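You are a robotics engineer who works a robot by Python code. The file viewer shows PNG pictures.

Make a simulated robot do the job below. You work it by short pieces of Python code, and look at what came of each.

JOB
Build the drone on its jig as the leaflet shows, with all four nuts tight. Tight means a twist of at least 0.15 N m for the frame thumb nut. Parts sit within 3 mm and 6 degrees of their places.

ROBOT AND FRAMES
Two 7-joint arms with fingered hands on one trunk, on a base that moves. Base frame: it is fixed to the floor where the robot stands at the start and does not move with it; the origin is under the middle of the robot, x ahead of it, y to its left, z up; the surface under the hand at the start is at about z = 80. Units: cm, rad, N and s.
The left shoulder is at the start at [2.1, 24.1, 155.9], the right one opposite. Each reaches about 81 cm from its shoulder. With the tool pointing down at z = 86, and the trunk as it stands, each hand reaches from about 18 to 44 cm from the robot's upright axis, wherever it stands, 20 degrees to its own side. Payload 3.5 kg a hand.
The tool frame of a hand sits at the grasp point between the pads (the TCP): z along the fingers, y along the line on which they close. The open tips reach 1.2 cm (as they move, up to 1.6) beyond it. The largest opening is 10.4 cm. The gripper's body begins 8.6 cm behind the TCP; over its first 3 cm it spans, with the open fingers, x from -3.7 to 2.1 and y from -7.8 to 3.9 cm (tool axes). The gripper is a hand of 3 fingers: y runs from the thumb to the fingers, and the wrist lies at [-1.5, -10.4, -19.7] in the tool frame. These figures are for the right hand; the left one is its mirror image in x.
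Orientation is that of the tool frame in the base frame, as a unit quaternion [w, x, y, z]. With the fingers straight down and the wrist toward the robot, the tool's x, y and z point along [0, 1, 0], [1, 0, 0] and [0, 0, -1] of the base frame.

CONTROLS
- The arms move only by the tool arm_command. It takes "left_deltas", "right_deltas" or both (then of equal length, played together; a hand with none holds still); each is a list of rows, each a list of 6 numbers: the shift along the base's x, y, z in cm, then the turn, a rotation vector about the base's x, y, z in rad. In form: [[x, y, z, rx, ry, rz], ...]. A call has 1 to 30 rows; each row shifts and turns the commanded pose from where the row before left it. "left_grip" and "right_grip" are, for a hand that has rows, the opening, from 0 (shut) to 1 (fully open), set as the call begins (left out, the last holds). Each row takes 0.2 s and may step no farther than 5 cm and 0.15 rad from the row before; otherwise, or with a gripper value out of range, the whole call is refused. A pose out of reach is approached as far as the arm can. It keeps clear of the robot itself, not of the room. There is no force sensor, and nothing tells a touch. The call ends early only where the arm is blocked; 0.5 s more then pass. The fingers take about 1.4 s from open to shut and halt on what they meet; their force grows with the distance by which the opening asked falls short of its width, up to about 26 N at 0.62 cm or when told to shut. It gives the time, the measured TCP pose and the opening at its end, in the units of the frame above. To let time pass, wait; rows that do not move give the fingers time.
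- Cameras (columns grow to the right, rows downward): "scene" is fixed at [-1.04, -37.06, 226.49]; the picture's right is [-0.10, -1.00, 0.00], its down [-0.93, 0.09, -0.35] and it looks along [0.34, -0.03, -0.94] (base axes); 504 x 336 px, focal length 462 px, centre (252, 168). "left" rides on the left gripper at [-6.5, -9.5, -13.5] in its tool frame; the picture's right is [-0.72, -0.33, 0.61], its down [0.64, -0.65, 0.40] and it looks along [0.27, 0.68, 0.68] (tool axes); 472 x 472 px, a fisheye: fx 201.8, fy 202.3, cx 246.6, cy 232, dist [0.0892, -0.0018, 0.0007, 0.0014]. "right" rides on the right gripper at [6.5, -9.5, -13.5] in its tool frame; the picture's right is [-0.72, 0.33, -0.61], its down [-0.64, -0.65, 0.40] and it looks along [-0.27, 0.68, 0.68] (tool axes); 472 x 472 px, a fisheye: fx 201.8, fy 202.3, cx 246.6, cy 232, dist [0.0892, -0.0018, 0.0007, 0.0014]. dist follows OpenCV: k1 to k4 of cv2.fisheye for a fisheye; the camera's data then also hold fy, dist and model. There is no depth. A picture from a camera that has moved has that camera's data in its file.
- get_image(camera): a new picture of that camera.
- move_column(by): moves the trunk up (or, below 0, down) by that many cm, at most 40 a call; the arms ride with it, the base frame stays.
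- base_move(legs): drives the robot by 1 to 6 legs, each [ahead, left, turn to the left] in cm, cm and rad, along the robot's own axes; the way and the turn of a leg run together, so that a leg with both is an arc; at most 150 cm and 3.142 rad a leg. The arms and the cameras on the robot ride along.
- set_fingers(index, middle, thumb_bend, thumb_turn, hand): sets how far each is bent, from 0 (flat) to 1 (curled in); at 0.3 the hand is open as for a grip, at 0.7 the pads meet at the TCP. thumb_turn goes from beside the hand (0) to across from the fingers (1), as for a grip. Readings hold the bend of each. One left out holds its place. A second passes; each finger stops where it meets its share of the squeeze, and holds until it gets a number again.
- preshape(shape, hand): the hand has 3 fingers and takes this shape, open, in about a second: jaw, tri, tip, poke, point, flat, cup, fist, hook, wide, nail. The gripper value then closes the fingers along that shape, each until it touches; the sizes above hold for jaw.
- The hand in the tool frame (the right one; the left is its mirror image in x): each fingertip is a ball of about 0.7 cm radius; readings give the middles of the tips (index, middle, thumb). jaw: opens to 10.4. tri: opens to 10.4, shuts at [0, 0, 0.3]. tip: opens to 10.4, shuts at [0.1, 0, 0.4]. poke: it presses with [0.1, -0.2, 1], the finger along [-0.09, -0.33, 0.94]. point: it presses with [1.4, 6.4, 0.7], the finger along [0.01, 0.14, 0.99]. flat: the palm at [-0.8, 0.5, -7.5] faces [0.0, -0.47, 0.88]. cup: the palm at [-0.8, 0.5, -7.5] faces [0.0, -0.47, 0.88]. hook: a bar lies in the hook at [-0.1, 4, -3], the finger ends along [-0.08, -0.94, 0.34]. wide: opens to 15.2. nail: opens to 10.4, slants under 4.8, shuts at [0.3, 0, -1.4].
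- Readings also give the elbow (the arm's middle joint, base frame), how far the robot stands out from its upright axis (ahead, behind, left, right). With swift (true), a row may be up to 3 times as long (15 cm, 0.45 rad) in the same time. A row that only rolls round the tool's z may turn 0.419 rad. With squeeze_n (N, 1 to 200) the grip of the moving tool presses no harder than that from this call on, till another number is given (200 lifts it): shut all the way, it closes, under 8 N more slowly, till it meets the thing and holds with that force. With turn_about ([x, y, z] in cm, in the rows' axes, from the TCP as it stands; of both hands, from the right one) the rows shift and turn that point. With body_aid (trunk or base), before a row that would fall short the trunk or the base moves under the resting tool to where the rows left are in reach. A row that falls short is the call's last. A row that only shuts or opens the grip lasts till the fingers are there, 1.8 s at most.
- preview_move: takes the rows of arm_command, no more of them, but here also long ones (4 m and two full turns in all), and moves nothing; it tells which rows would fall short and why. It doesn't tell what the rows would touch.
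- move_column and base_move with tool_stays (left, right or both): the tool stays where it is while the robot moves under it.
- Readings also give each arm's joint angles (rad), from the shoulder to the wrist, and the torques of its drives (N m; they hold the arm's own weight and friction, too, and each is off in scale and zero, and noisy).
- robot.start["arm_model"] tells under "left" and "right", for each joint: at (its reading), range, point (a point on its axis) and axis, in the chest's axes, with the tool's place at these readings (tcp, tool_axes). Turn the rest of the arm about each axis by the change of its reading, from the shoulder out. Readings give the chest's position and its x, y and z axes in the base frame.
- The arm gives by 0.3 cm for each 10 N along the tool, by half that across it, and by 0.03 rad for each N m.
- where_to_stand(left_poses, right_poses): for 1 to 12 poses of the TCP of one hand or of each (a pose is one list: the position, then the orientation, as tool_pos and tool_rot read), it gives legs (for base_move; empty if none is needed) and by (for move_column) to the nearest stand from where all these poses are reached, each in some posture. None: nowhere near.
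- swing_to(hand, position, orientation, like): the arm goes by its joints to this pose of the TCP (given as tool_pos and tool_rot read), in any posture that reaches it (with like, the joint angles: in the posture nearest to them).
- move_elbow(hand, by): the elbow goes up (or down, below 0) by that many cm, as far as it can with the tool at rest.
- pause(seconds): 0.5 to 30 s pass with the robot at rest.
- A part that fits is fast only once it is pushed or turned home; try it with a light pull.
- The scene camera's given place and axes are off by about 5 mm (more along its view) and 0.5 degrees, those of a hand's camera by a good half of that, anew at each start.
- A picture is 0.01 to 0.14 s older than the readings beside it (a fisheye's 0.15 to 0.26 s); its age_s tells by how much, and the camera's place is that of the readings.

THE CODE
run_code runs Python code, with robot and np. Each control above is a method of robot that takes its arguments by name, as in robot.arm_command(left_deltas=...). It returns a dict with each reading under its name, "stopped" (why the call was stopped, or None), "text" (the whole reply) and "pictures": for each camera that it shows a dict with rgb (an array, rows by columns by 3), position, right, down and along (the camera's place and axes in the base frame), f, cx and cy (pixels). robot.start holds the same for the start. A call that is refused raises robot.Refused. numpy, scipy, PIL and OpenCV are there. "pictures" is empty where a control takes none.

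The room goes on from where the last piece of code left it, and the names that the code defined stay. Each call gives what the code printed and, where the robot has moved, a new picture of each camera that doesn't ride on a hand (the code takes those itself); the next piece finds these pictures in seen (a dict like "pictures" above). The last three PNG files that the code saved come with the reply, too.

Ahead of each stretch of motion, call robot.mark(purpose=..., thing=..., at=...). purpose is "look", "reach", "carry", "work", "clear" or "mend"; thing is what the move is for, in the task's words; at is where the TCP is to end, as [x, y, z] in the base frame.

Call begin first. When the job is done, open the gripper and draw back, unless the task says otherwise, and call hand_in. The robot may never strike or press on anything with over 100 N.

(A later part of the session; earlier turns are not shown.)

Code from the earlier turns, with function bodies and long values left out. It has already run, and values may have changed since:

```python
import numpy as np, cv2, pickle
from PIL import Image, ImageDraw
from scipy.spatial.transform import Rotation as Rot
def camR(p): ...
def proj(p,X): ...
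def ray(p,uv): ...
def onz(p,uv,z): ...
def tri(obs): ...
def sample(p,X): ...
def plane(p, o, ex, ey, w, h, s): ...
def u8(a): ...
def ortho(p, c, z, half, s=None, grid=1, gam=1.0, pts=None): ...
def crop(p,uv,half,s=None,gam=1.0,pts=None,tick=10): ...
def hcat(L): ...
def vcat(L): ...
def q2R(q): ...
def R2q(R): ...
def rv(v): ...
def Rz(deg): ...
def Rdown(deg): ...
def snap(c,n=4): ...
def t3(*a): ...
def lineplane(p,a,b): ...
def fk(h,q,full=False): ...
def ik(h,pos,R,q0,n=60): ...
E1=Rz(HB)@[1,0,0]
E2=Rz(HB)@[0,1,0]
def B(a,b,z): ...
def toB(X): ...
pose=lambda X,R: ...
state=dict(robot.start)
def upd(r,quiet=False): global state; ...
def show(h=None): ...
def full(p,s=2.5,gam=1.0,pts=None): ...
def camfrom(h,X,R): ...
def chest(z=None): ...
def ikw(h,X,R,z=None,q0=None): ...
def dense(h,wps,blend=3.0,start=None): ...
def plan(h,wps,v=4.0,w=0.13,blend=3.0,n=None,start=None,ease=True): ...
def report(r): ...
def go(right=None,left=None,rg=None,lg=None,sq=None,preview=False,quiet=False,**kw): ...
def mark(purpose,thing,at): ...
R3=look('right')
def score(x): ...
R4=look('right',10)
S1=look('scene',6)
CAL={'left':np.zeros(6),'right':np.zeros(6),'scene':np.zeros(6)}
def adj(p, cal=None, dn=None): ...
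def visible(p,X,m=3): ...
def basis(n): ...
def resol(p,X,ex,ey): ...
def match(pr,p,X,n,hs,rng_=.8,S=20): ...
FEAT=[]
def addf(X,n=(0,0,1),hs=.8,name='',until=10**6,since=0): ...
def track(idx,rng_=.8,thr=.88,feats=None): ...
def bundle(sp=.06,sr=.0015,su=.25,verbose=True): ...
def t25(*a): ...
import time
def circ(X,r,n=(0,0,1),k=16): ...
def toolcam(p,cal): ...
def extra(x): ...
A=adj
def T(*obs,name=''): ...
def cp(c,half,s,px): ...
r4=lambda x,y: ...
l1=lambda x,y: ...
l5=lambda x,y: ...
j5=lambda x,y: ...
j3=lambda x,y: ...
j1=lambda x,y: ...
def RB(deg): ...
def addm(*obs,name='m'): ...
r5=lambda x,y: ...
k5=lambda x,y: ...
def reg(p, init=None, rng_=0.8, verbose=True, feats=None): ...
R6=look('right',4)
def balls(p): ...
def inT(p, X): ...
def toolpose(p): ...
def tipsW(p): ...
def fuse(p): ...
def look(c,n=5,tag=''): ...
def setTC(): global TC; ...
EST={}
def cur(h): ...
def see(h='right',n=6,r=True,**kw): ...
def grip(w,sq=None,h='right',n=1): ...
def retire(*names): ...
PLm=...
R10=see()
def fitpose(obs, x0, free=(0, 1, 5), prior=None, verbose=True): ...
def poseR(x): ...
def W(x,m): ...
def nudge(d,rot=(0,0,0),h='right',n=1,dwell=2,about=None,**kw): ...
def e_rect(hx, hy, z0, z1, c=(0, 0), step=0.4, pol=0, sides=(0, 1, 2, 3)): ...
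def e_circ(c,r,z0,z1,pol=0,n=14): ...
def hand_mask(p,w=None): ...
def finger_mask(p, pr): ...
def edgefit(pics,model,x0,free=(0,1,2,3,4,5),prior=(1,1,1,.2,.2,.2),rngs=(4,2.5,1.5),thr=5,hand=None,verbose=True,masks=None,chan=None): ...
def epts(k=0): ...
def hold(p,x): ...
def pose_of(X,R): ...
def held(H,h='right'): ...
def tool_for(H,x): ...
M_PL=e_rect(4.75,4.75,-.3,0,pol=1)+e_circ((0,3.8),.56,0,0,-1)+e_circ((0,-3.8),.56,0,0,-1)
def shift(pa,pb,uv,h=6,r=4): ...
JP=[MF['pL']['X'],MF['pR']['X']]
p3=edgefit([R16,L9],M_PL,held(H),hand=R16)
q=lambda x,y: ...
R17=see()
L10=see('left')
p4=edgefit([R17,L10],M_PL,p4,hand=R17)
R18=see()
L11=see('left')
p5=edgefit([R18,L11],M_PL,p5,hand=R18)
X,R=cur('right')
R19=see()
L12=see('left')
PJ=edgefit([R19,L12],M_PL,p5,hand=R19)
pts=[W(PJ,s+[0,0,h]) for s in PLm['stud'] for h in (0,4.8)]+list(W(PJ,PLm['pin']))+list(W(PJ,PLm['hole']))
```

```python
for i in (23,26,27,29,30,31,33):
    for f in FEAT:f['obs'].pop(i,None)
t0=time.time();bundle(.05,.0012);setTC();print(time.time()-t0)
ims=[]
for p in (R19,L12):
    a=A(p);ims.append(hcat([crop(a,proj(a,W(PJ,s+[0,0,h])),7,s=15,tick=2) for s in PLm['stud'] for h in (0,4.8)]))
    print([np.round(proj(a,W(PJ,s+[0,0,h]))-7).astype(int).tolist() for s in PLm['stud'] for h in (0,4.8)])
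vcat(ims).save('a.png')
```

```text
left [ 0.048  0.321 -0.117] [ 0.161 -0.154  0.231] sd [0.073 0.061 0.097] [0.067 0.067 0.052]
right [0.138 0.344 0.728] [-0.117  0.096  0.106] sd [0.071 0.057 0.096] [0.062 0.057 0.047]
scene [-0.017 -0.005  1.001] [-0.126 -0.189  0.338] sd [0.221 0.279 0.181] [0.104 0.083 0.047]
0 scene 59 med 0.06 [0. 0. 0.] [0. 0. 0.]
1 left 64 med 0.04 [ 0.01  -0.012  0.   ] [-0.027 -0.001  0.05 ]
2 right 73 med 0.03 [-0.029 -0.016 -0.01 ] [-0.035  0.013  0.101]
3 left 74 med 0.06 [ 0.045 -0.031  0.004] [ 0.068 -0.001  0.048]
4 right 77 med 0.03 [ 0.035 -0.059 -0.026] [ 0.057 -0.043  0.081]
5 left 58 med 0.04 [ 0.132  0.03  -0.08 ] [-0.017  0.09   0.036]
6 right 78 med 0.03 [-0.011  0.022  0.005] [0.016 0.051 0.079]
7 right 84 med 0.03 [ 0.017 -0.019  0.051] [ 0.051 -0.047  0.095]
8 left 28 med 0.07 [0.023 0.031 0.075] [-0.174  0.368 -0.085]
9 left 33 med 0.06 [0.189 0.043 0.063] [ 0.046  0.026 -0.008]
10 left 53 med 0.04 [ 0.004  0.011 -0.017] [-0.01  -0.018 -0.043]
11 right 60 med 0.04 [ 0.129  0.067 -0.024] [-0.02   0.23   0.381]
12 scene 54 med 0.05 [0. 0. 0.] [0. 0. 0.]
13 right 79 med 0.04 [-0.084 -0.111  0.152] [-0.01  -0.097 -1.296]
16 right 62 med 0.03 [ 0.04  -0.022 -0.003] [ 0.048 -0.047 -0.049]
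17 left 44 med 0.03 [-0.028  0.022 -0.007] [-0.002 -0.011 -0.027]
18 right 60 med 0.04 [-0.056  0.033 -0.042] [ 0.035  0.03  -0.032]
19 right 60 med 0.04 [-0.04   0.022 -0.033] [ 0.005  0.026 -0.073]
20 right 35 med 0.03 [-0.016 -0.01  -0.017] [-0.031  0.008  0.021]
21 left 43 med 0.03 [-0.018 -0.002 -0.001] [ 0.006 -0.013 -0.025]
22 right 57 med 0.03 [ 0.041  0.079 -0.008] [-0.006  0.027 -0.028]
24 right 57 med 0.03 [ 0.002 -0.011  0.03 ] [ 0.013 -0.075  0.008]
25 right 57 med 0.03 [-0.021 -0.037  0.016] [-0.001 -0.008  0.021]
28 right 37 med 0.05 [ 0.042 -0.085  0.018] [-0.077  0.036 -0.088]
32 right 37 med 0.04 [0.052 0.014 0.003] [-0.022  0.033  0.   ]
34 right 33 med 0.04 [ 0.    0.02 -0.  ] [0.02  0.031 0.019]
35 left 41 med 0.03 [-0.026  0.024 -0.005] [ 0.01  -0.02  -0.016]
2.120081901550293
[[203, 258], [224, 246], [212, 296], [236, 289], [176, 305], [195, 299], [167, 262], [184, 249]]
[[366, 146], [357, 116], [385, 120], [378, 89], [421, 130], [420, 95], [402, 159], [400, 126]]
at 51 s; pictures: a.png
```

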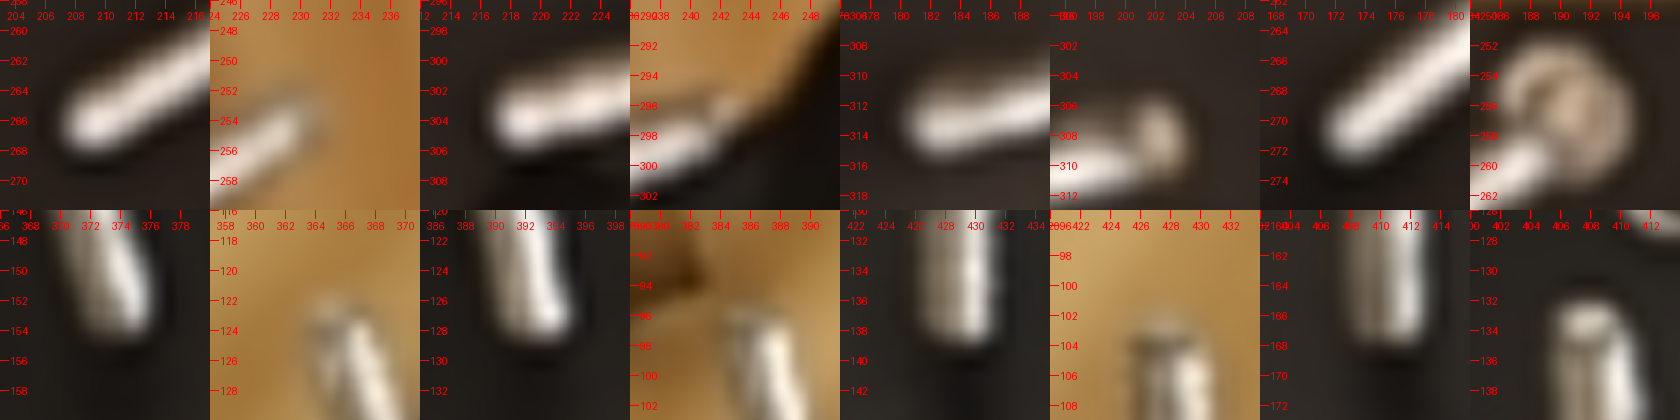

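```python
uvR=[(209,266.1),(230.2,253.4),(218.8,303.5),(241.9,296.3),(182.6,312.4),(202.2,308.0),(173.6,270.3),(191.3,256.6)]
uvL=[(373.4,152.8),(365.0,123.0),(392.5,127.3),(385.8,96.2),(428.5,137.3),(427.7,103.0),(410.3,166.3),(407.7,133.5)]
for k in range(8):T((R19,uvR[k]),(L12,uvL[k]),name=['FL','FR','NR','NL'][k//2])
SH=4.8;ms=[s+[0,0,h] for s in PLm['stud'] for h in (0,SH)]
ob=[(R19,m,u) for m,u in zip(ms,uvR)]+[(L12,m,u) for m,u in zip(ms,uvL)]+[(L12,PLm['hole'][0],(385,167.5)),(L12,PLm['hole'][1],(414.5,124.6)),(R19,PLm['hole'][0],(189.5,255.5))]
PJ[3:5]=0;fitpose(ob,PJ,free=range(6));PJ=fitpose(ob,PJ,free=(0,1,2,5))
def orthoB(p,c,z,half,s=None,gam=1.0,pts=None,grid=1):
    p=adj(p);s=s or 450/half;ha,hb=(half,half)
    im=u8(plane(p,B(c[0]+ha,c[1]+hb,z),-E2,-E1,2*hb,2*ha,s));im=u8(255*(im/255.)**gam);I=Image.fromarray(im);d=ImageDraw.Draw(I)
    for x in np.arange(np.ceil((c[0]-ha)/grid)*grid,c[0]+ha,grid):
        v=(c[0]+ha-x)*s;d.text((2,v-5),'%g'%x,fill=(255,0,0))
        for y in np.arange(np.ceil((c[1]-hb)/grid)*grid,c[1]+hb,grid):
            u=(c[1]+hb-y)*s;d.ellipse([u-1,v-1,u+1,v+1],fill=(0,200,255))
    for y in np.arange(np.ceil((c[1]-hb)/grid)*grid,c[1]+hb,grid):d.text(((c[1]+hb-y)*s-8,2),'%g'%y,fill=(255,0,0))
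    for q in ([] if pts is None else pts):
        q=np.asarray(q,float);q=toB(onz(p,proj(p,q) if len(q)==3 else q,z));u=(c[1]+hb-q[1])*s;v=(c[0]+ha-q[0])*s
        d.line([u-4,v,u+4,v],fill=(255,0,255));d.line([u,v-4,u,v+4],fill=(255,0,255))
    return I
hcat([orthoB(R4,(66,-58),81.45,9,gam=.7),orthoB(R3,(50,-44),81.45,9,gam=.7)]).save('a.png')
hcat([orthoB(R6,(88,-50),81.45,14,gam=.7,grid=2),orthoB(S1,(85,-48),81.45,22,gam=.7,grid=2)]).save('b.png')
full(A(R10),gam=.8).save('c.png')
```

```text
FL [58.654 -1.133 83.465] [[0.3, -0.1], [0.3, 0.2]]
FL [58.636 -1.086 88.264] [[-0.1, 0.0], [-0.1, -0.1]]
FR [58.608 -5.95  83.481] [[-0.1, 0.0], [-0.1, -0.0]]
FR [58.568 -5.845 88.293] [[-0.1, 0.0], [-0.1, -0.1]]
NR [53.794 -5.889 83.495] [[-0.1, 0.0], [-0.1, -0.0]]
NR [53.803 -5.907 88.241] [[-0.4, 0.1], [-0.4, -0.2]]
NL [53.833 -1.098 83.458] [[-0.1, 0.0], [-0.1, -0.1]]
NL [53.871 -1.037 88.294] [[-0.7, 0.2], [-0.7, -0.4]]
B [56.212 -3.499 83.484] tilt [-0.332 -0.012] yaw -0.46 res [ 0.2 -0.2 -0.1  0.1 -0.2 -0.2  0.2  0.4 -0.1 -0.1 -0.4 -0.5 -0.2 -0.1 -1.2  0.4  0.4  0.3 -0.1 -0.1 -0.1  0.  -0.1 -0.4 -0.1 -0.  -0.5 -0.3 -0.2 -0.  -0.2
 -0.2  0.1  0.3  0.   0.   0.3  1.4]
B [56.212 -3.487 83.486] tilt [0. 0.] yaw -0.38 res [ 0.2 -0.3 -0.   0.1 -0.2 -0.3  0.2  0.5 -0.1 -0.1 -0.4 -0.3 -0.2 -0.3 -1.1  0.6  0.3  0.3 -0.  -0.3 -0.1  0.2 -0.1 -0.3 -0.2  0.1 -0.4 -0.4 -0.2 -0.1 -0.1
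 -0.5  0.   0.3 -0.   0.2  0.3  1.2]
at 51 s; pictures: a.png, b.png, c.png
```

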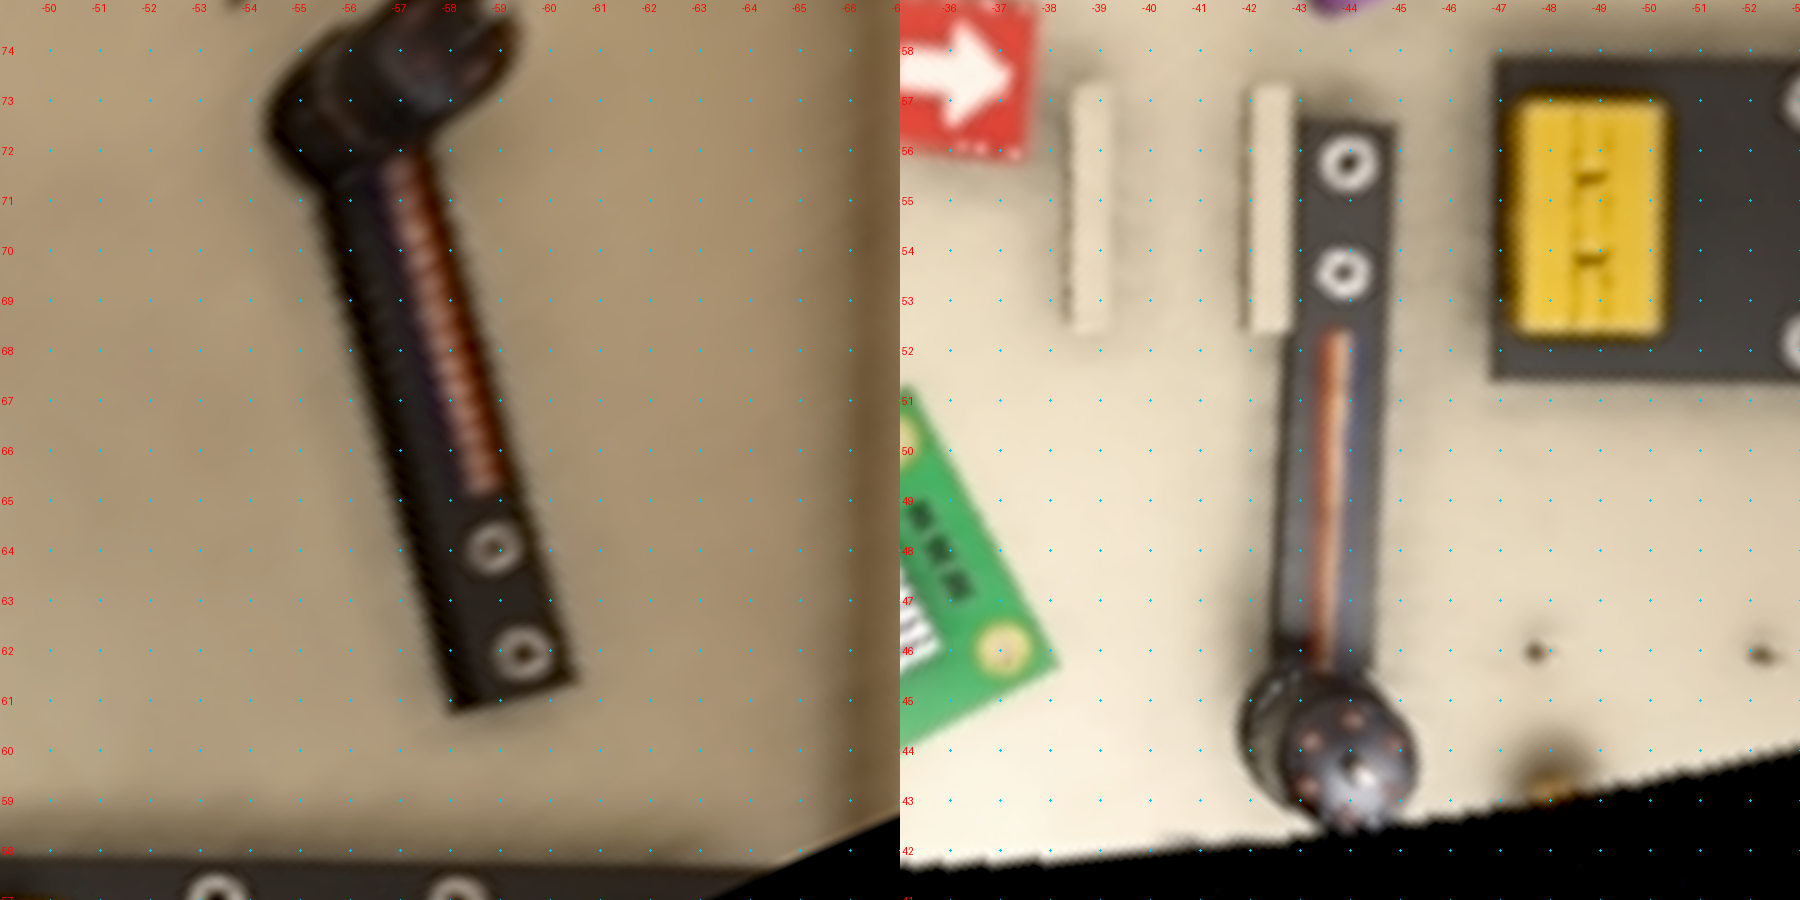

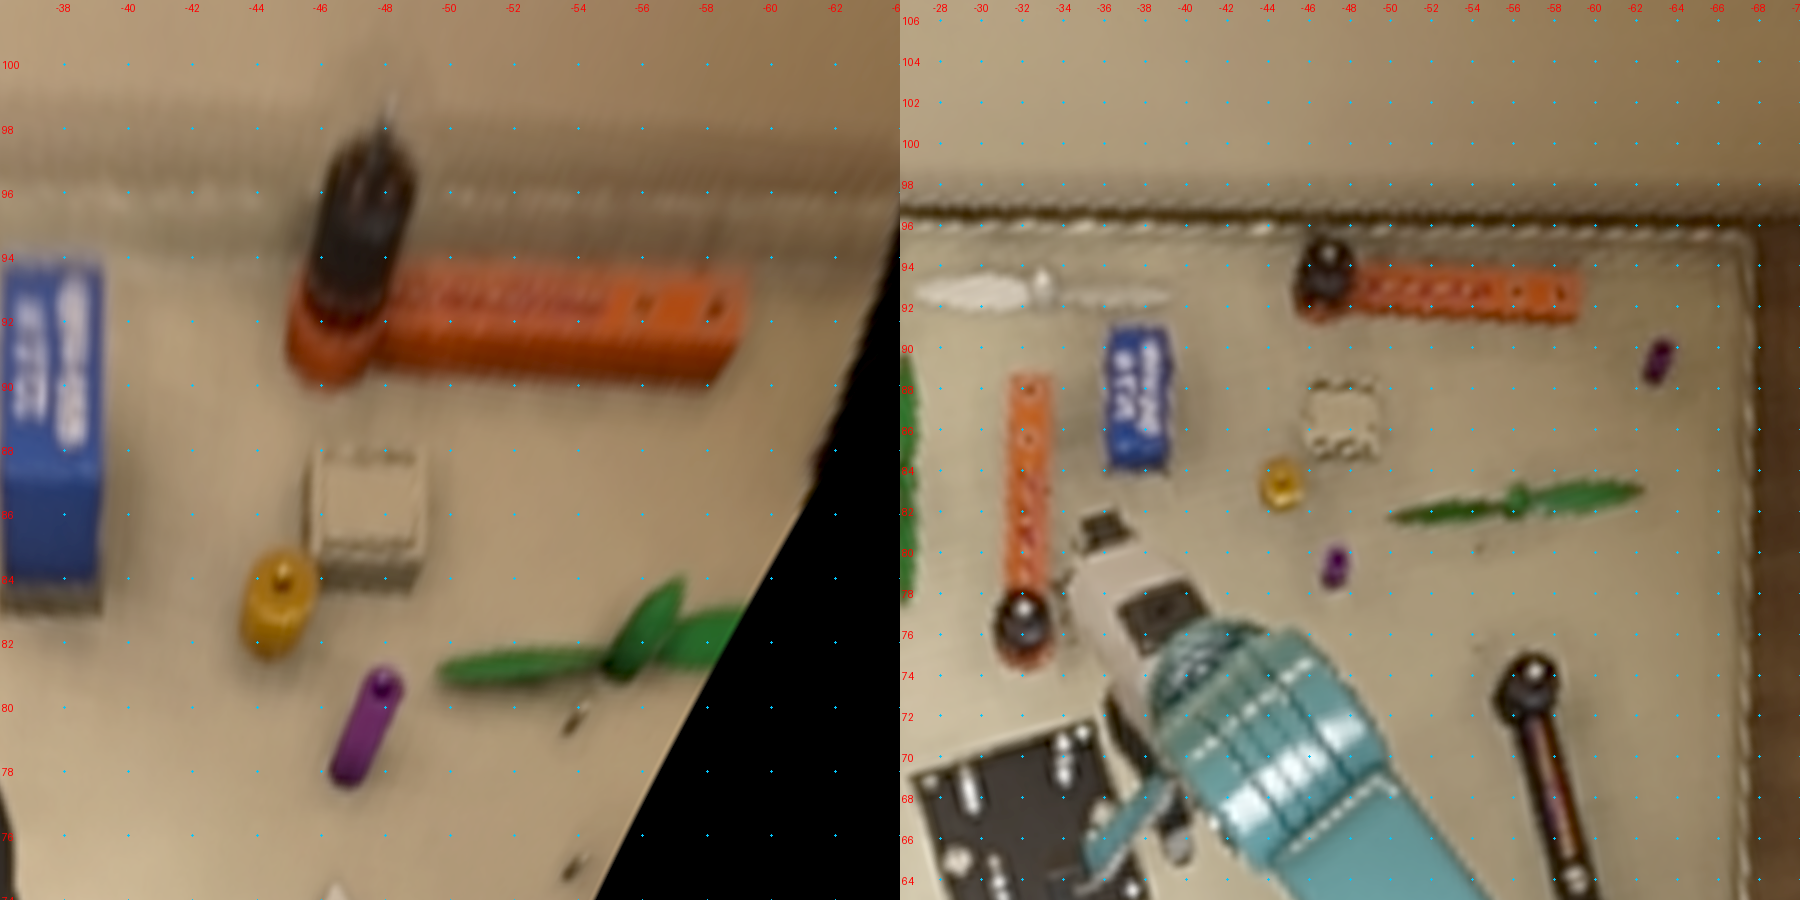

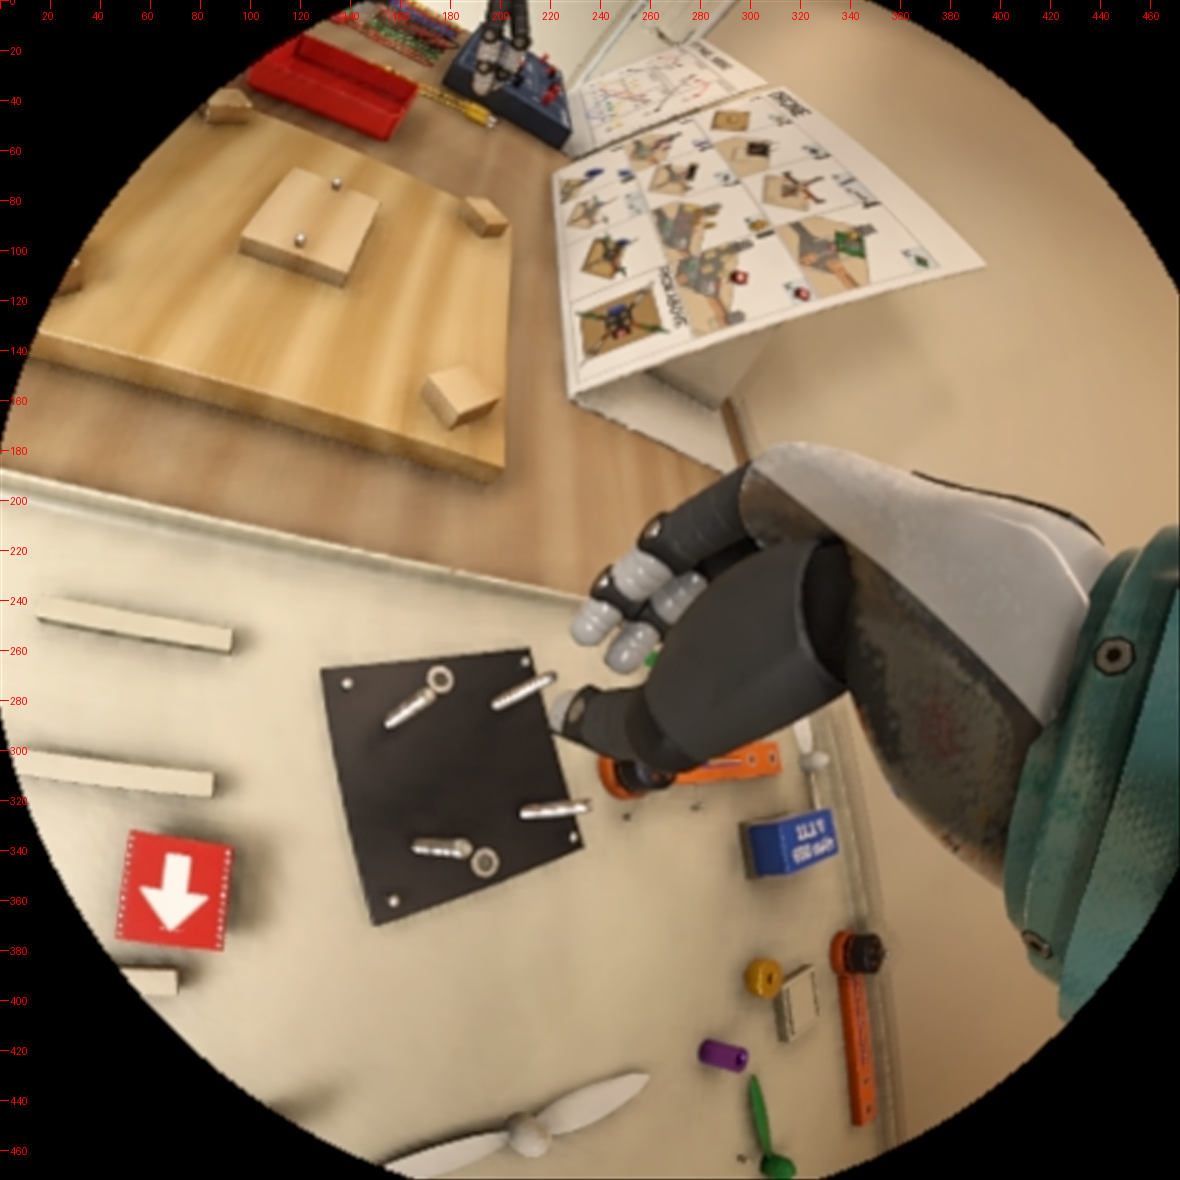

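```python
GD=8.1
def u2(deg): return np.array([np.cos(np.radians(deg)),np.sin(np.radians(deg)),0])
STUD=dict(zip(['FL','FR','NR','NL'],W(PJ,PLm['stud'])));PJA=np.degrees(PJ[5]);DIR=dict(FL=45+PJA,FR=-45+PJA,NR=-135+PJA,NL=135+PJA)
ARM=dict(K1=((61.9,-59.45),15.9),K2=((55.7,-43.95),177.5),O1=((88,-32.4),179),O2=((92.5,-58.3),88.5))
def gp(h,d,z): return B(*(np.array([*h,0])+GD*u2(d))[:2],z)
def test(name,X,yaw,z=None):
    best=None
    for q0 in (state['right_joint angles'],[0,.8,0,1.6,1.2,-.8,-1],[.3,.3,-.5,1.8,-1,-1,2],[.8,.3,-.6,1,1,-1,-1.5],[.5,.5,.5,1.2,-1,-1,1.5]):
        q,e,el=ikw('right',X,RB(yaw),z,q0)
        if best is None or e<best[1]-.05:best=(q,e,el)
    print(name,yaw,'err %.1f'%best[1],best[0].round(1),toB(best[2]).round(0))
for k,y in (('K1',-74),('K2',-92),('K2',88),('O1',-91),('O1',89),('O2',-1)):test(k,gp(*ARM[k],81.7),y)
for k,y in (('FL',135),('FL',-45),('NL',45),('FR',45),('NR',-45),('NR',135)):
    for z in (84.6,89.6):test(k+' %g'%z,gp(toB(STUD[k])[:2],DIR[k],z),y)
```

```text
K1 -74 err 0.0 [-0.1  0.6  0.4  1.5 -0.  -1.5  1.5] [ 38. -50. 103.]
K2 -92 err 0.0 [-0.4 -0.2  0.4  2.2 -0.6 -1.8  1.6] [ 19. -35. 100.]
K2 88 err 0.0 [-0.7  1.8 -0.7  1.9  0.9  0.4 -0.2] [ 49. -58. 129.]
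O1 -91 err 0.0 [ 0.8  0.2  0.2  0.7 -0.6 -1.6  1.8] [ 52. -28. 107.]
O1 89 err 0.0 [ 0.9  0.7 -0.5  0.4  1.5 -1.3 -1.8] [ 56. -40. 113.]
O2 -1 err 3.2 [ 0.9  0.7  0.1  0.3  0.7 -0.6 -0.4] [ 56. -43. 114.]
FL 84.6 135 err 0.0 [ 1.1  0.  -0.9  0.4  1.5 -1.3 -1.7] [ 53. -19. 114.]
FL 89.6 135 err 0.0 [ 1.1  0.1 -0.9  0.7  1.4 -1.4 -1.5] [ 55. -23. 113.]
FL 84.6 -45 err 0.0 [ 0.8 -0.4 -0.5  0.7 -0.5 -1.7  1.9] [ 43. -13. 109.]
FL 89.6 -45 err 0.0 [ 1.2 -0.1 -1.5  0.9  0.7 -1.8  2.3] [ 52. -16. 115.]
NL 84.6 45 err 0.0 [ 0.3  0.1 -0.9  1.8 -0.2 -1.4  0.6] [ 38. -31.  98.]
NL 89.6 45 err 0.0 [ 0.3  0.1 -0.9  2.  -0.1 -1.5  0.6] [ 39. -30.  99.]
FR 84.6 45 err 0.0 [ 0.2  0.6 -0.5  1.9  0.4 -1.1  0.3] [ 43. -44. 102.]
FR 89.6 45 err 0.0 [ 0.3  0.6 -0.4  2.   0.4 -1.3  0.3] [ 44. -44. 103.]
NR 84.6 -45 err 0.0 [-0.1 -0.3 -0.5  1.9 -1.  -1.8  1.5] [ 22. -27.  99.]
NR 89.6 -45 err 18.4 [-0.4  0.2 -0.6  2.3 -0.8 -1.5  1.7] [ 22. -42. 100.]
NR 84.6 135 err 0.0 [ 0.5  0.7 -0.9  1.9  1.3 -1.2 -1.1] [ 49. -45. 107.]
NR 89.6 135 err 0.0 [ 0.5  0.8 -0.8  2.   1.4 -1.3 -1. ] [ 50. -45. 108.]
at 51 s; pictures: none, as the robot has not moved
```

```python
def pv(wps,h='right',**kw):
    X,R=cur(h);rows=[]
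    for Y,Rn in wps:
        rows.append([float(x) for x in np.r_[np.array(Y)-X,Rot.from_matrix(Rn@R.T).as_rotvec()]]);X,R=np.array(Y),Rn
    t=robot.preview_move(**{h+'_deltas':rows},**kw)['text'];print('\n'.join(l for l in t.split('\n') if 'fingertips' not in l))
FLg=lambda z:gp(toB(STUD['FL'])[:2],DIR['FL'],z);NLg=lambda z:gp(toB(STUD['NL'])[:2],DIR['NL'],z);FRg=lambda z:gp(toB(STUD['FR'])[:2],DIR['FR'],z);NRg=lambda z:gp(toB(STUD['NR'])[:2],DIR['NR'],z)
print('K2 -92');pv([(gp(*ARM['K2'],88),RB(-92)),(gp(*ARM['K2'],81.7),RB(-92)),(gp(*ARM['K2'],88),RB(-92)),(B(60,-20,93),RB(20)),(FLg(90),RB(135)),(FLg(84.6),RB(135))])
print('K2 88');pv([(gp(*ARM['K2'],88),RB(88)),(gp(*ARM['K2'],81.7),RB(88)),(gp(*ARM['K2'],91),RB(88)),(NLg(90),RB(45)),(NLg(84.6),RB(45))])
print('K1 -74');pv([(gp(*ARM['K1'],88),RB(-74)),(gp(*ARM['K1'],81.7),RB(-74)),(gp(*ARM['K1'],91),RB(-74)),(FLg(90),RB(-45)),(FLg(84.6),RB(-45))])
print('O1 -91');pv([(gp(*ARM['O1'],88),RB(-91)),(gp(*ARM['O1'],81.7),RB(-91)),(gp(*ARM['O1'],91),RB(-91)),(FRg(90),RB(45)),(FRg(84.6),RB(45))])
print('NR 135');pv([(NRg(90),RB(135)),(NRg(84.6),RB(135))])
```

```text
K2 -92
right hand would fall short: row 1, 4 (row 1: the arm would meet the robot's body; short by 0.9 cm and 0.052 rad; another posture of the arm reaches the last pose; with body_aid the robot looks for a place from which the rows are in reach)
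K2 88
right hand would fall short: row 4 (row 4: joint 4 at its end (1 is at the shoulder); short by 31.5 cm and 0.489 rad; another posture of the arm reaches the last pose; with body_aid the robot looks for a place from which the rows are in reach)
K1 -74
every row is in reach
O1 -91
every row is in reach
NR 135
every row is in reach
at 51 s; pictures: scene
```

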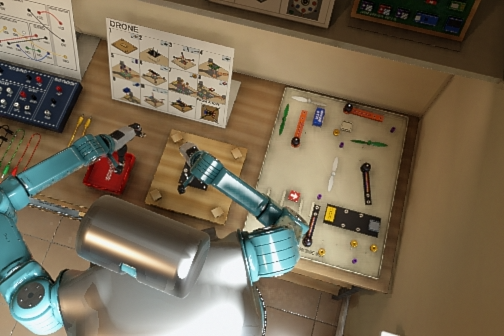

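```python
def shape(s,h='right'):
    X,R=cur(h);r=upd(robot.preshape(shape=s,hand=h));EST[h]=(state['time_s'],X,R)
mark('reach','orange arm',gp(*ARM['O1'],81.7))
shape('tri')
g=gp(*ARM['O1'],85.5)
go(right=[(g+[0,0,5],RB(-85)),(g,RB(-91))],rg=3.3/10.4,w=.14)
P=see(rng_=.6);print(P['tips'])
full(A(P),gam=.8).save('a.png');orthoB(P,(83,-32.4),81.4,8,gam=.8).save('b.png')
```

```text
right B [ 79.83  -32.168  85.5  ] rot/down [ -0.   -0.3 -90.9] w 3.31 elbow [ 51.7 -29.5 106.7] q [0.763, 0.199, 0.122, 0.923, -0.56, -1.792, 1.778]
t 56.2 chest [ 17.  -13.4 127.8] [8.36, -19.46, 0.132]
few features 2
[[ 0.83  2.37  0.38]
 [-0.86  2.34  0.41]
 [-0.01 -2.36  0.33]]
at 56 s; pictures: scene, a.png, b.png
```

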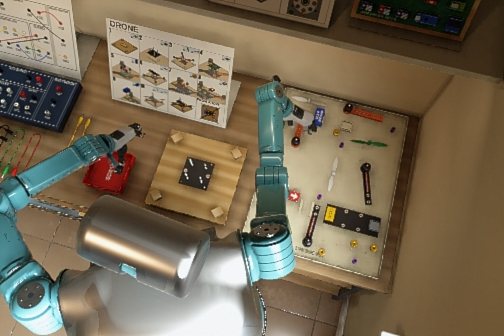

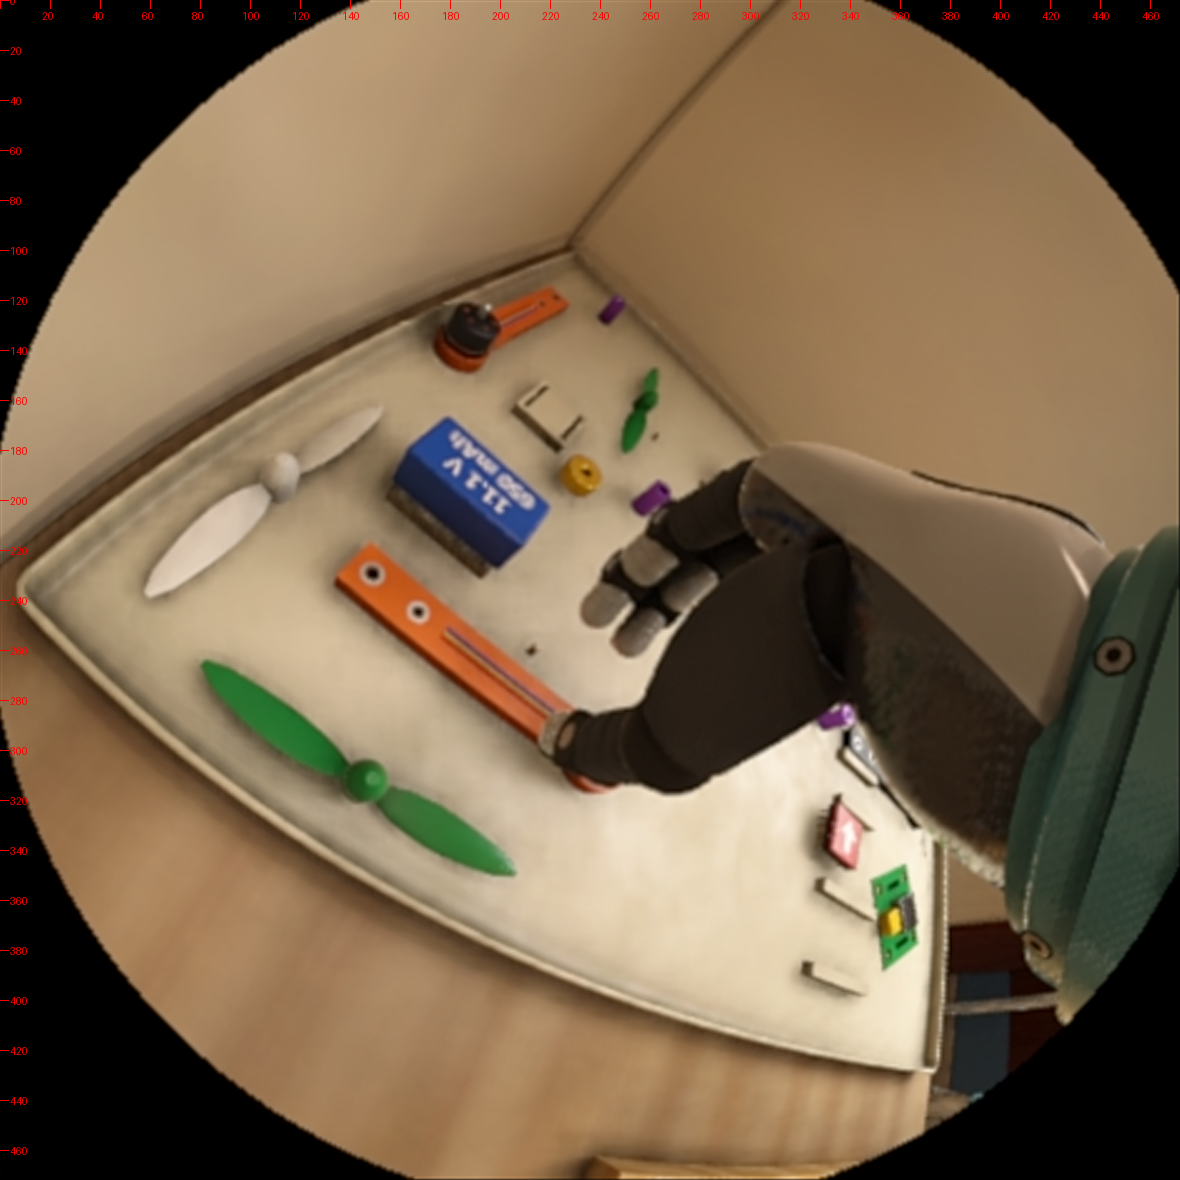

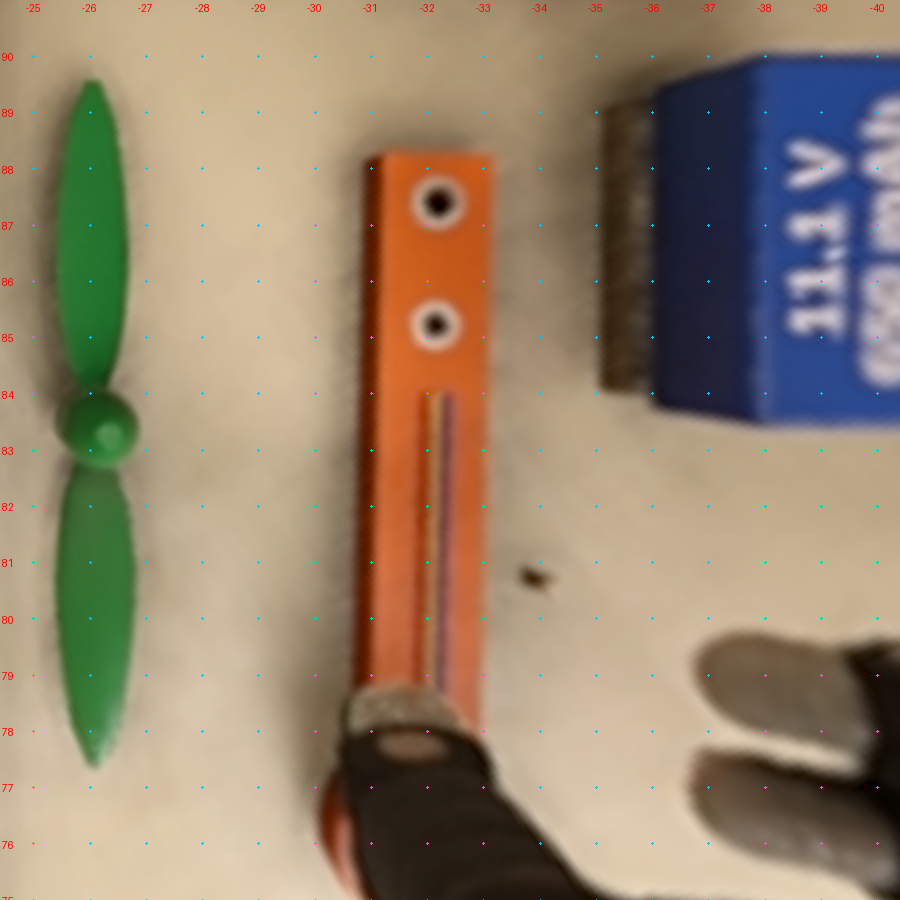

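```python
RO1=P
def e_arm(x1=9.2):
    return e_rect((x1+.9)/2,1.0,-.8,0,c=((x1-.9)/2,0),sides=(1,2,3),step=.35)+e_circ((0,0),.51,0,0,0,16)+e_circ((2.2,0),.47,0,0,0,16)
M_ARM=e_arm()
a0=np.r_[B(87.4,-32.2,81.35),0,0,np.radians(178.5)]
a1=edgefit([P],M_ARM,a0,free=(0,1,5),hand=P,rngs=(2,1.5,1.5))
a2=edgefit([P],M_ARM,a0,free=(0,1,2,5),hand=P,rngs=(2,1.5,1.5));e0=epts()
a3=edgefit([P,R10],M_ARM,a1,free=(0,1,2,5),rngs=(2,1.5,1.5),masks=[finger_mask(P,P),finger_mask(R10,R10)])
hcat([crop(A(P),(180,255),52,pts=e0),crop(A(R10),(295,303),26,pts=[W(a1,[0,0,0]),W(a1,[2.2,0,0]),W(a1,[-.9,1,0]),W(a1,[-.9,-1,0])])]).save('a.png')
print([(f['name'],toB(f['X'])) for f in FEAT if f['name'] in('speck','ak','ak1','pdb','tp') and len(f['obs'])>2])
```

```text
B [ 87.392 -32.205  81.35 ] tilt [0. 0.] yaw 178.68 n [87] med 0.21
B [ 87.436 -32.372  81.01 ] tilt [0. 0.] yaw 178.71 n [84] med 0.07
B [ 87.436 -32.372  81.01 ] tilt [0. 0.] yaw 178.71 n [84] med 0.07
[('ak', array([ 55.755, -44.016,  81.281])), ('ak', array([ 53.537, -43.905,  81.295])), ('tp', array([ 56.946, -53.356,  81.412])), ('tp', array([ 56.92 , -58.12 ,  81.451])), ('ak1', array([ 64.127, -59.061,  81.287])), ('ak1', array([ 61.925, -59.577,  81.303])), ('pdb', array([ 50.134, -34.898,  80.536])), ('speck', array([ 80.768, -34.383,  80.713])), ('tp', array([ 52.065, -53.392,  81.51 ])), ('tp', array([ 52.205, -58.454,  81.532])), ('pdb', array([ 47.757, -30.751,  80.49 ])), ('pdb', array([ 43.508, -32.97 ,  80.497])), ('pdb', array([ 45.79 , -37.234,  80.503])), ('speck', array([ 45.706, -48.245,  80.509])), ('speck', array([ 45.574, -52.936,  80.346]))]
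at 56 s; pictures: a.png
```

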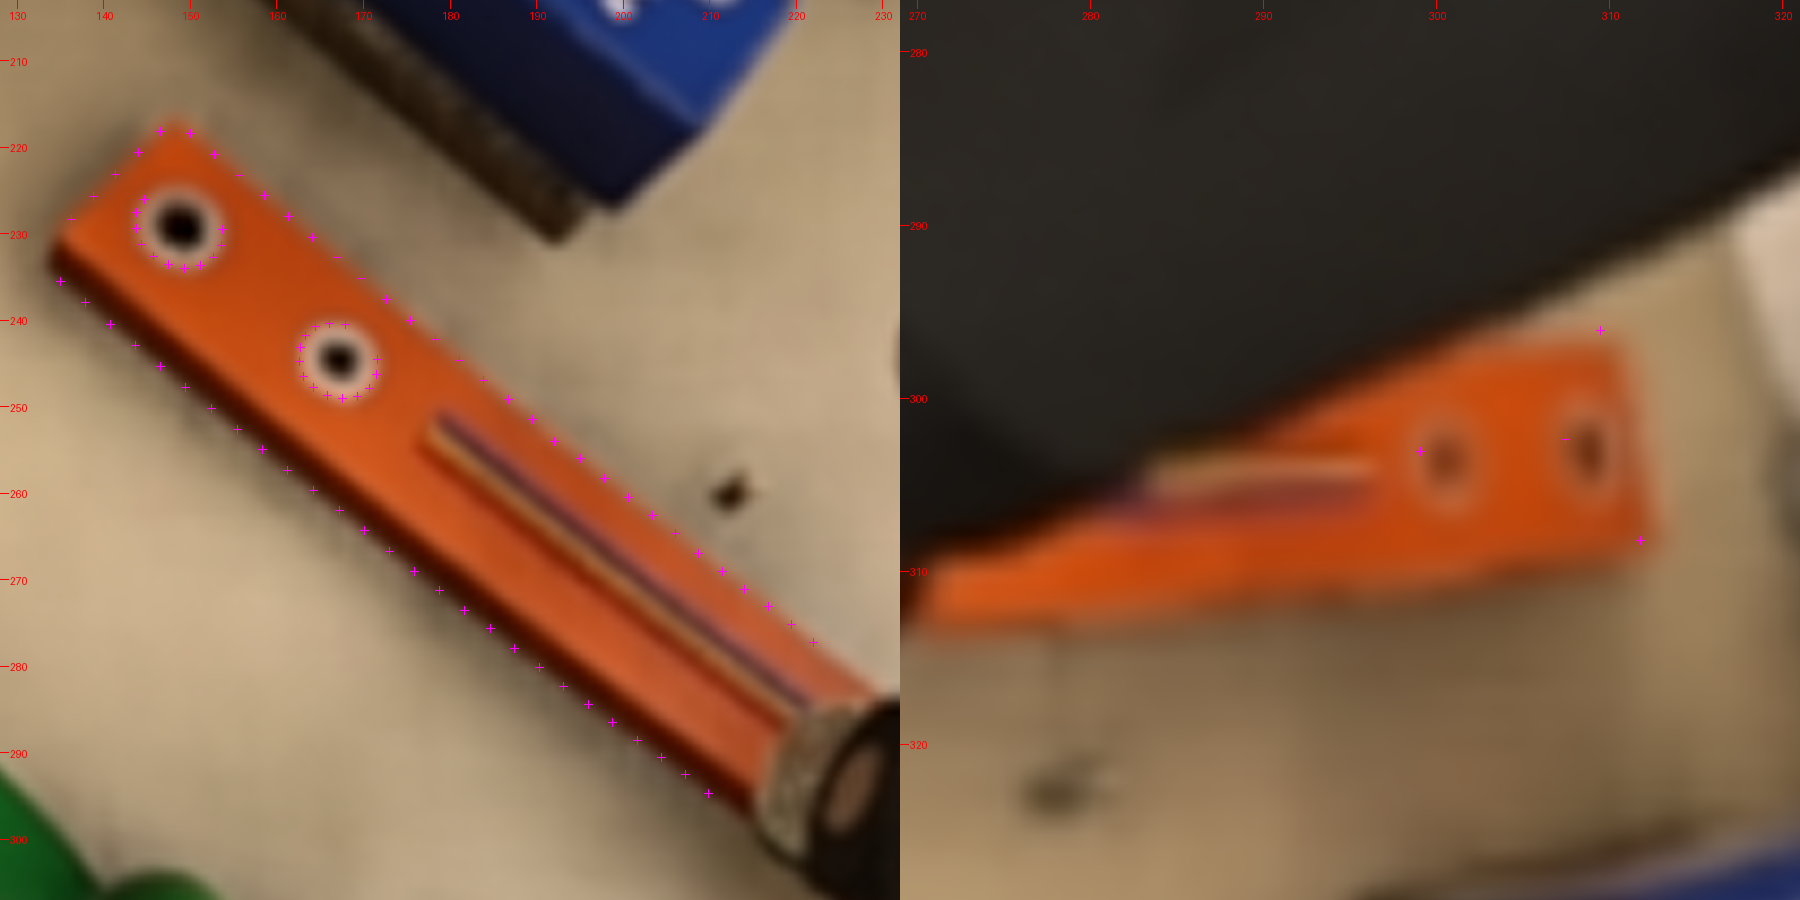

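```python
a=A(P)
addm((P,(148.8,229.2)),(R10,(308.6,303.1)),(R4,(250,213.3)),name='o1');addm((P,(167.3,244.5)),(R10,(300.4,303.6)),(R4,(243.7,217)),name='o1')
addm((P,(212.4,260.3)),(R10,(277.8,323.0)),(R4,t25(583,594)),name='spk')
n0=len(FEAT)
for uv,z,hs,nm in[((490,500),83.7,1.0,'bat'),((465,450),83.7,1.0,'bat'),((225,680),80.9,1.2,'pg1'),((490,860),80.9,1.2,'pg1'),((175,575),80.9,1.2,'pw1'),((365,418),80.9,1.2,'pw1'),((548,415),81.2,1.6,'nest'),((548,302),81.3,1.2,'o2'),((655,437),80.5,.7,'speck'),((25,585),81.7,1.2,'trayc')]:
    addf(onz(a,t25(*uv),z),hs=hs,name=nm)
IDX=[0,2,4,6,7,11,12,16,18,20,22,24,28,34,35,P['i']]
track(IDX,.9,.85,FEAT[n0:]);bundle(.05,.0012,verbose=False);track(IDX,.4,.88,FEAT[n0:]);track([P['i']],.4,.88);bundle(.05,.0012,verbose=False);setTC()
print({k:np.r_[v[:3],np.degrees(v[3:])] for k,v in CAL.items()},P['dn'][:3],np.degrees(P['dn'][3:]))
for f in FEAT[n0-3:]:print(f['name'],toB(f['X']),sorted(f['obs']),(proj(A(P),f['X'])-f['obs'][P['i']]).round(2) if P['i'] in f['obs'] else '')
print([(f['name'],toB(f['X'])[2].round(2)) for f in FEAT if f['name'] in('speck','ak','ak1','pdb','tp') and len(f['obs'])>2])
```

```text
{'left': array([ 0.047,  0.311, -0.121,  0.137, -0.173,  0.26 ]), 'right': array([ 0.152,  0.372,  0.751, -0.049,  0.062,  0.127]), 'scene': array([ 0.173, -0.076,  1.051, -0.152, -0.266,  0.347])} [ 0.012 -0.007  0.053] [-0.052 -0.005  0.117]
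o1 [ 87.719 -32.257  81.297] [11, 22, 36] [-0.    0.01]
o1 [ 85.505 -32.208  81.318] [11, 22, 36] [-0.    0.02]
spk [ 80.73  -34.415  80.573] [11, 22, 36] [ 0.03 -0.17]
bat [ 86.075 -36.759  83.579] [20, 28, 34, 36] [-0. -0.]
bat [ 88.206 -37.963  83.625] [6, 7, 16, 18, 22, 36] [ 0.03 -0.47]
pg1 [ 89.147 -26.174  80.688] [0, 4, 6, 7, 11, 12, 20, 28, 34, 36] [ 0.13 -0.04]
pg1 [ 78.414 -26.057  80.672] [0, 2, 4, 6, 7, 11, 12, 20, 28, 34] 
pw1 [ 92.52  -27.515  81.317] [0, 4, 6, 7, 11, 12, 36] [-0.08  0.24]
pw1 [ 92.45  -37.992  80.9  ] [36] [1.52 2.14]
nest [ 86.875 -46.953  81.126] [20, 22, 28, 34, 36] [-0.   -0.15]
o2 [ 92.682 -56.713  81.069] [16, 18, 22, 24] 
speck [ 80.291 -54.182  80.544] [0, 11, 12, 16, 18, 24, 36] [ 0.01 -0.31]
trayc [ 94.759 -24.056  82.283] [0, 12] 
[('ak', np.float64(81.27)), ('ak', np.float64(81.3)), ('tp', np.float64(81.4)), ('tp', np.float64(81.43)), ('ak1', np.float64(81.24)), ('ak1', np.float64(81.26)), ('pdb', np.float64(80.5)), ('speck', np.float64(80.61)), ('tp', np.float64(81.49)), ('tp', np.float64(81.51)), ('pdb', np.float64(80.46)), ('pdb', np.float64(80.47)), ('pdb', np.float64(80.47)), ('speck', np.float64(80.48)), ('speck', np.float64(80.31)), ('speck', np.float64(80.54))]
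at 56 s; pictures: none, as the robot has not moved
```

```python
EST['right']=(state['time_s'],*toolpose(P))
a1[2]=81.3;aO=edgefit([P],M_ARM,a1,free=(0,1,5),hand=P,rngs=(2,1.5,1.5))
g=W(aO,[GD,0,0]);g[2]=81.5;yaw=np.degrees(aO[5])+90-360
mark('reach','orange arm',g)
go(right=[(g+[0,0,2.5],RB(yaw)),(g,RB(yaw))],v=1.5,blend=1,dwell=1)
print(state['right_fingertips'])
grip(0,6)
P=see(r=False);print(toB(cur('right')[0]))
a4=edgefit([P],M_ARM,aO,free=(0,1,5),hand=P,rngs=(3,1.5,1.5));print(hold(P,a4)[0])
crop(A(P),(205,250),65,pts=balls(P),gam=.8).save('a.png')
```

```text
B [ 87.388 -32.226  81.3  ] tilt [0. 0.] yaw 178.51 n [68] med 0.12
right B [ 79.275 -32.06   81.66 ] rot/down [  0.1   0.2 -91.6] w 3.32 elbow [ 51.4 -29.  106.6] q [0.764, 0.188, 0.134, 0.782, -0.555, -1.681, 1.861]
t 57.7 chest [ 17.  -13.4 127.8] [8.35, -19.46, 0.132]
[[0.81, 2.37, 0.35], [-0.86, 2.34, 0.41], [-0.01, -2.36, 0.33]]
width 1.56 [[0.88, 1.45, 0.45], [-0.79, 1.5, 0.38], [0.04, -1.63, 0.35]] [0.64, 0.64, 0.64, 1.0] t 59.1
[ 79.244 -32.113  81.588]
B [ 87.424 -32.156  81.3  ] tilt [0. 0.] yaw 178.7 n [56] med 0.13
[ 8.178 -0.182  0.29 ]
at 59 s; pictures: scene, a.png
```

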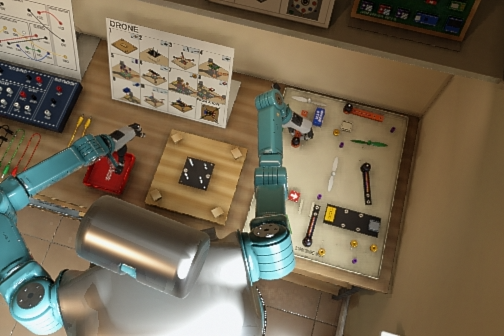

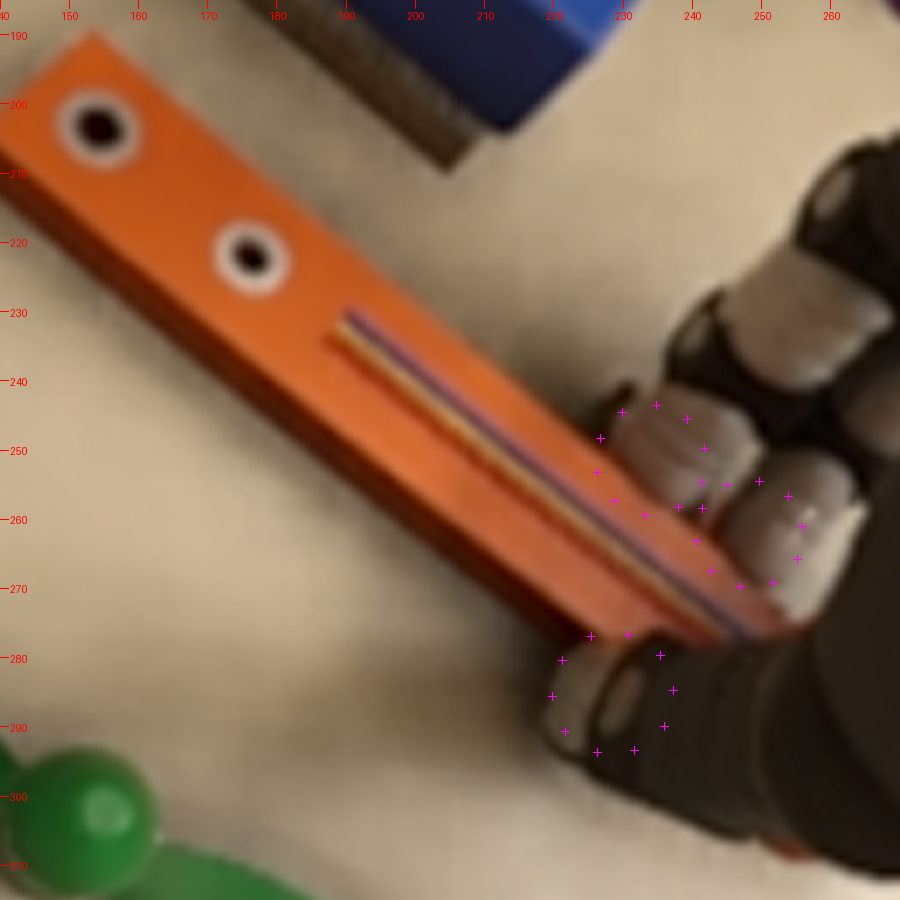

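```python
P0=P;H=hold(P,a4)
mark('carry','orange arm',FRg(84.6))
nudge([0,0,3.2],n=4,dwell=1)
P=see(r=False);print(state['right_width'],state['right_fingertips'])
a5=edgefit([P],M_ARM,held(H),hand=P,rngs=(4,2,1.5));print(hold(P,a5)[0])
print([shift(P0,P,u,5) for u in[(154,203),(176,222),(190,232)]])
crop(A(P),(205,250),65,pts=epts(),gam=.8).save('a.png')
```

```text
1.48 [[0.97, 1.41, 0.34], [-0.79, 1.5, 0.38], [-0.04, -1.68, 0.28]]
B [ 87.296 -31.581  85.079] tilt [ 9.63 -2.85] yaw 180.5 n [54] med 0.09
[ 8.06  -0.636 -0.598]
[array([-0.16, -0.65]), array([-0.13, -0.54]), array([-0.14, -0.6 ])]
at 60 s; pictures: scene, a.png
```

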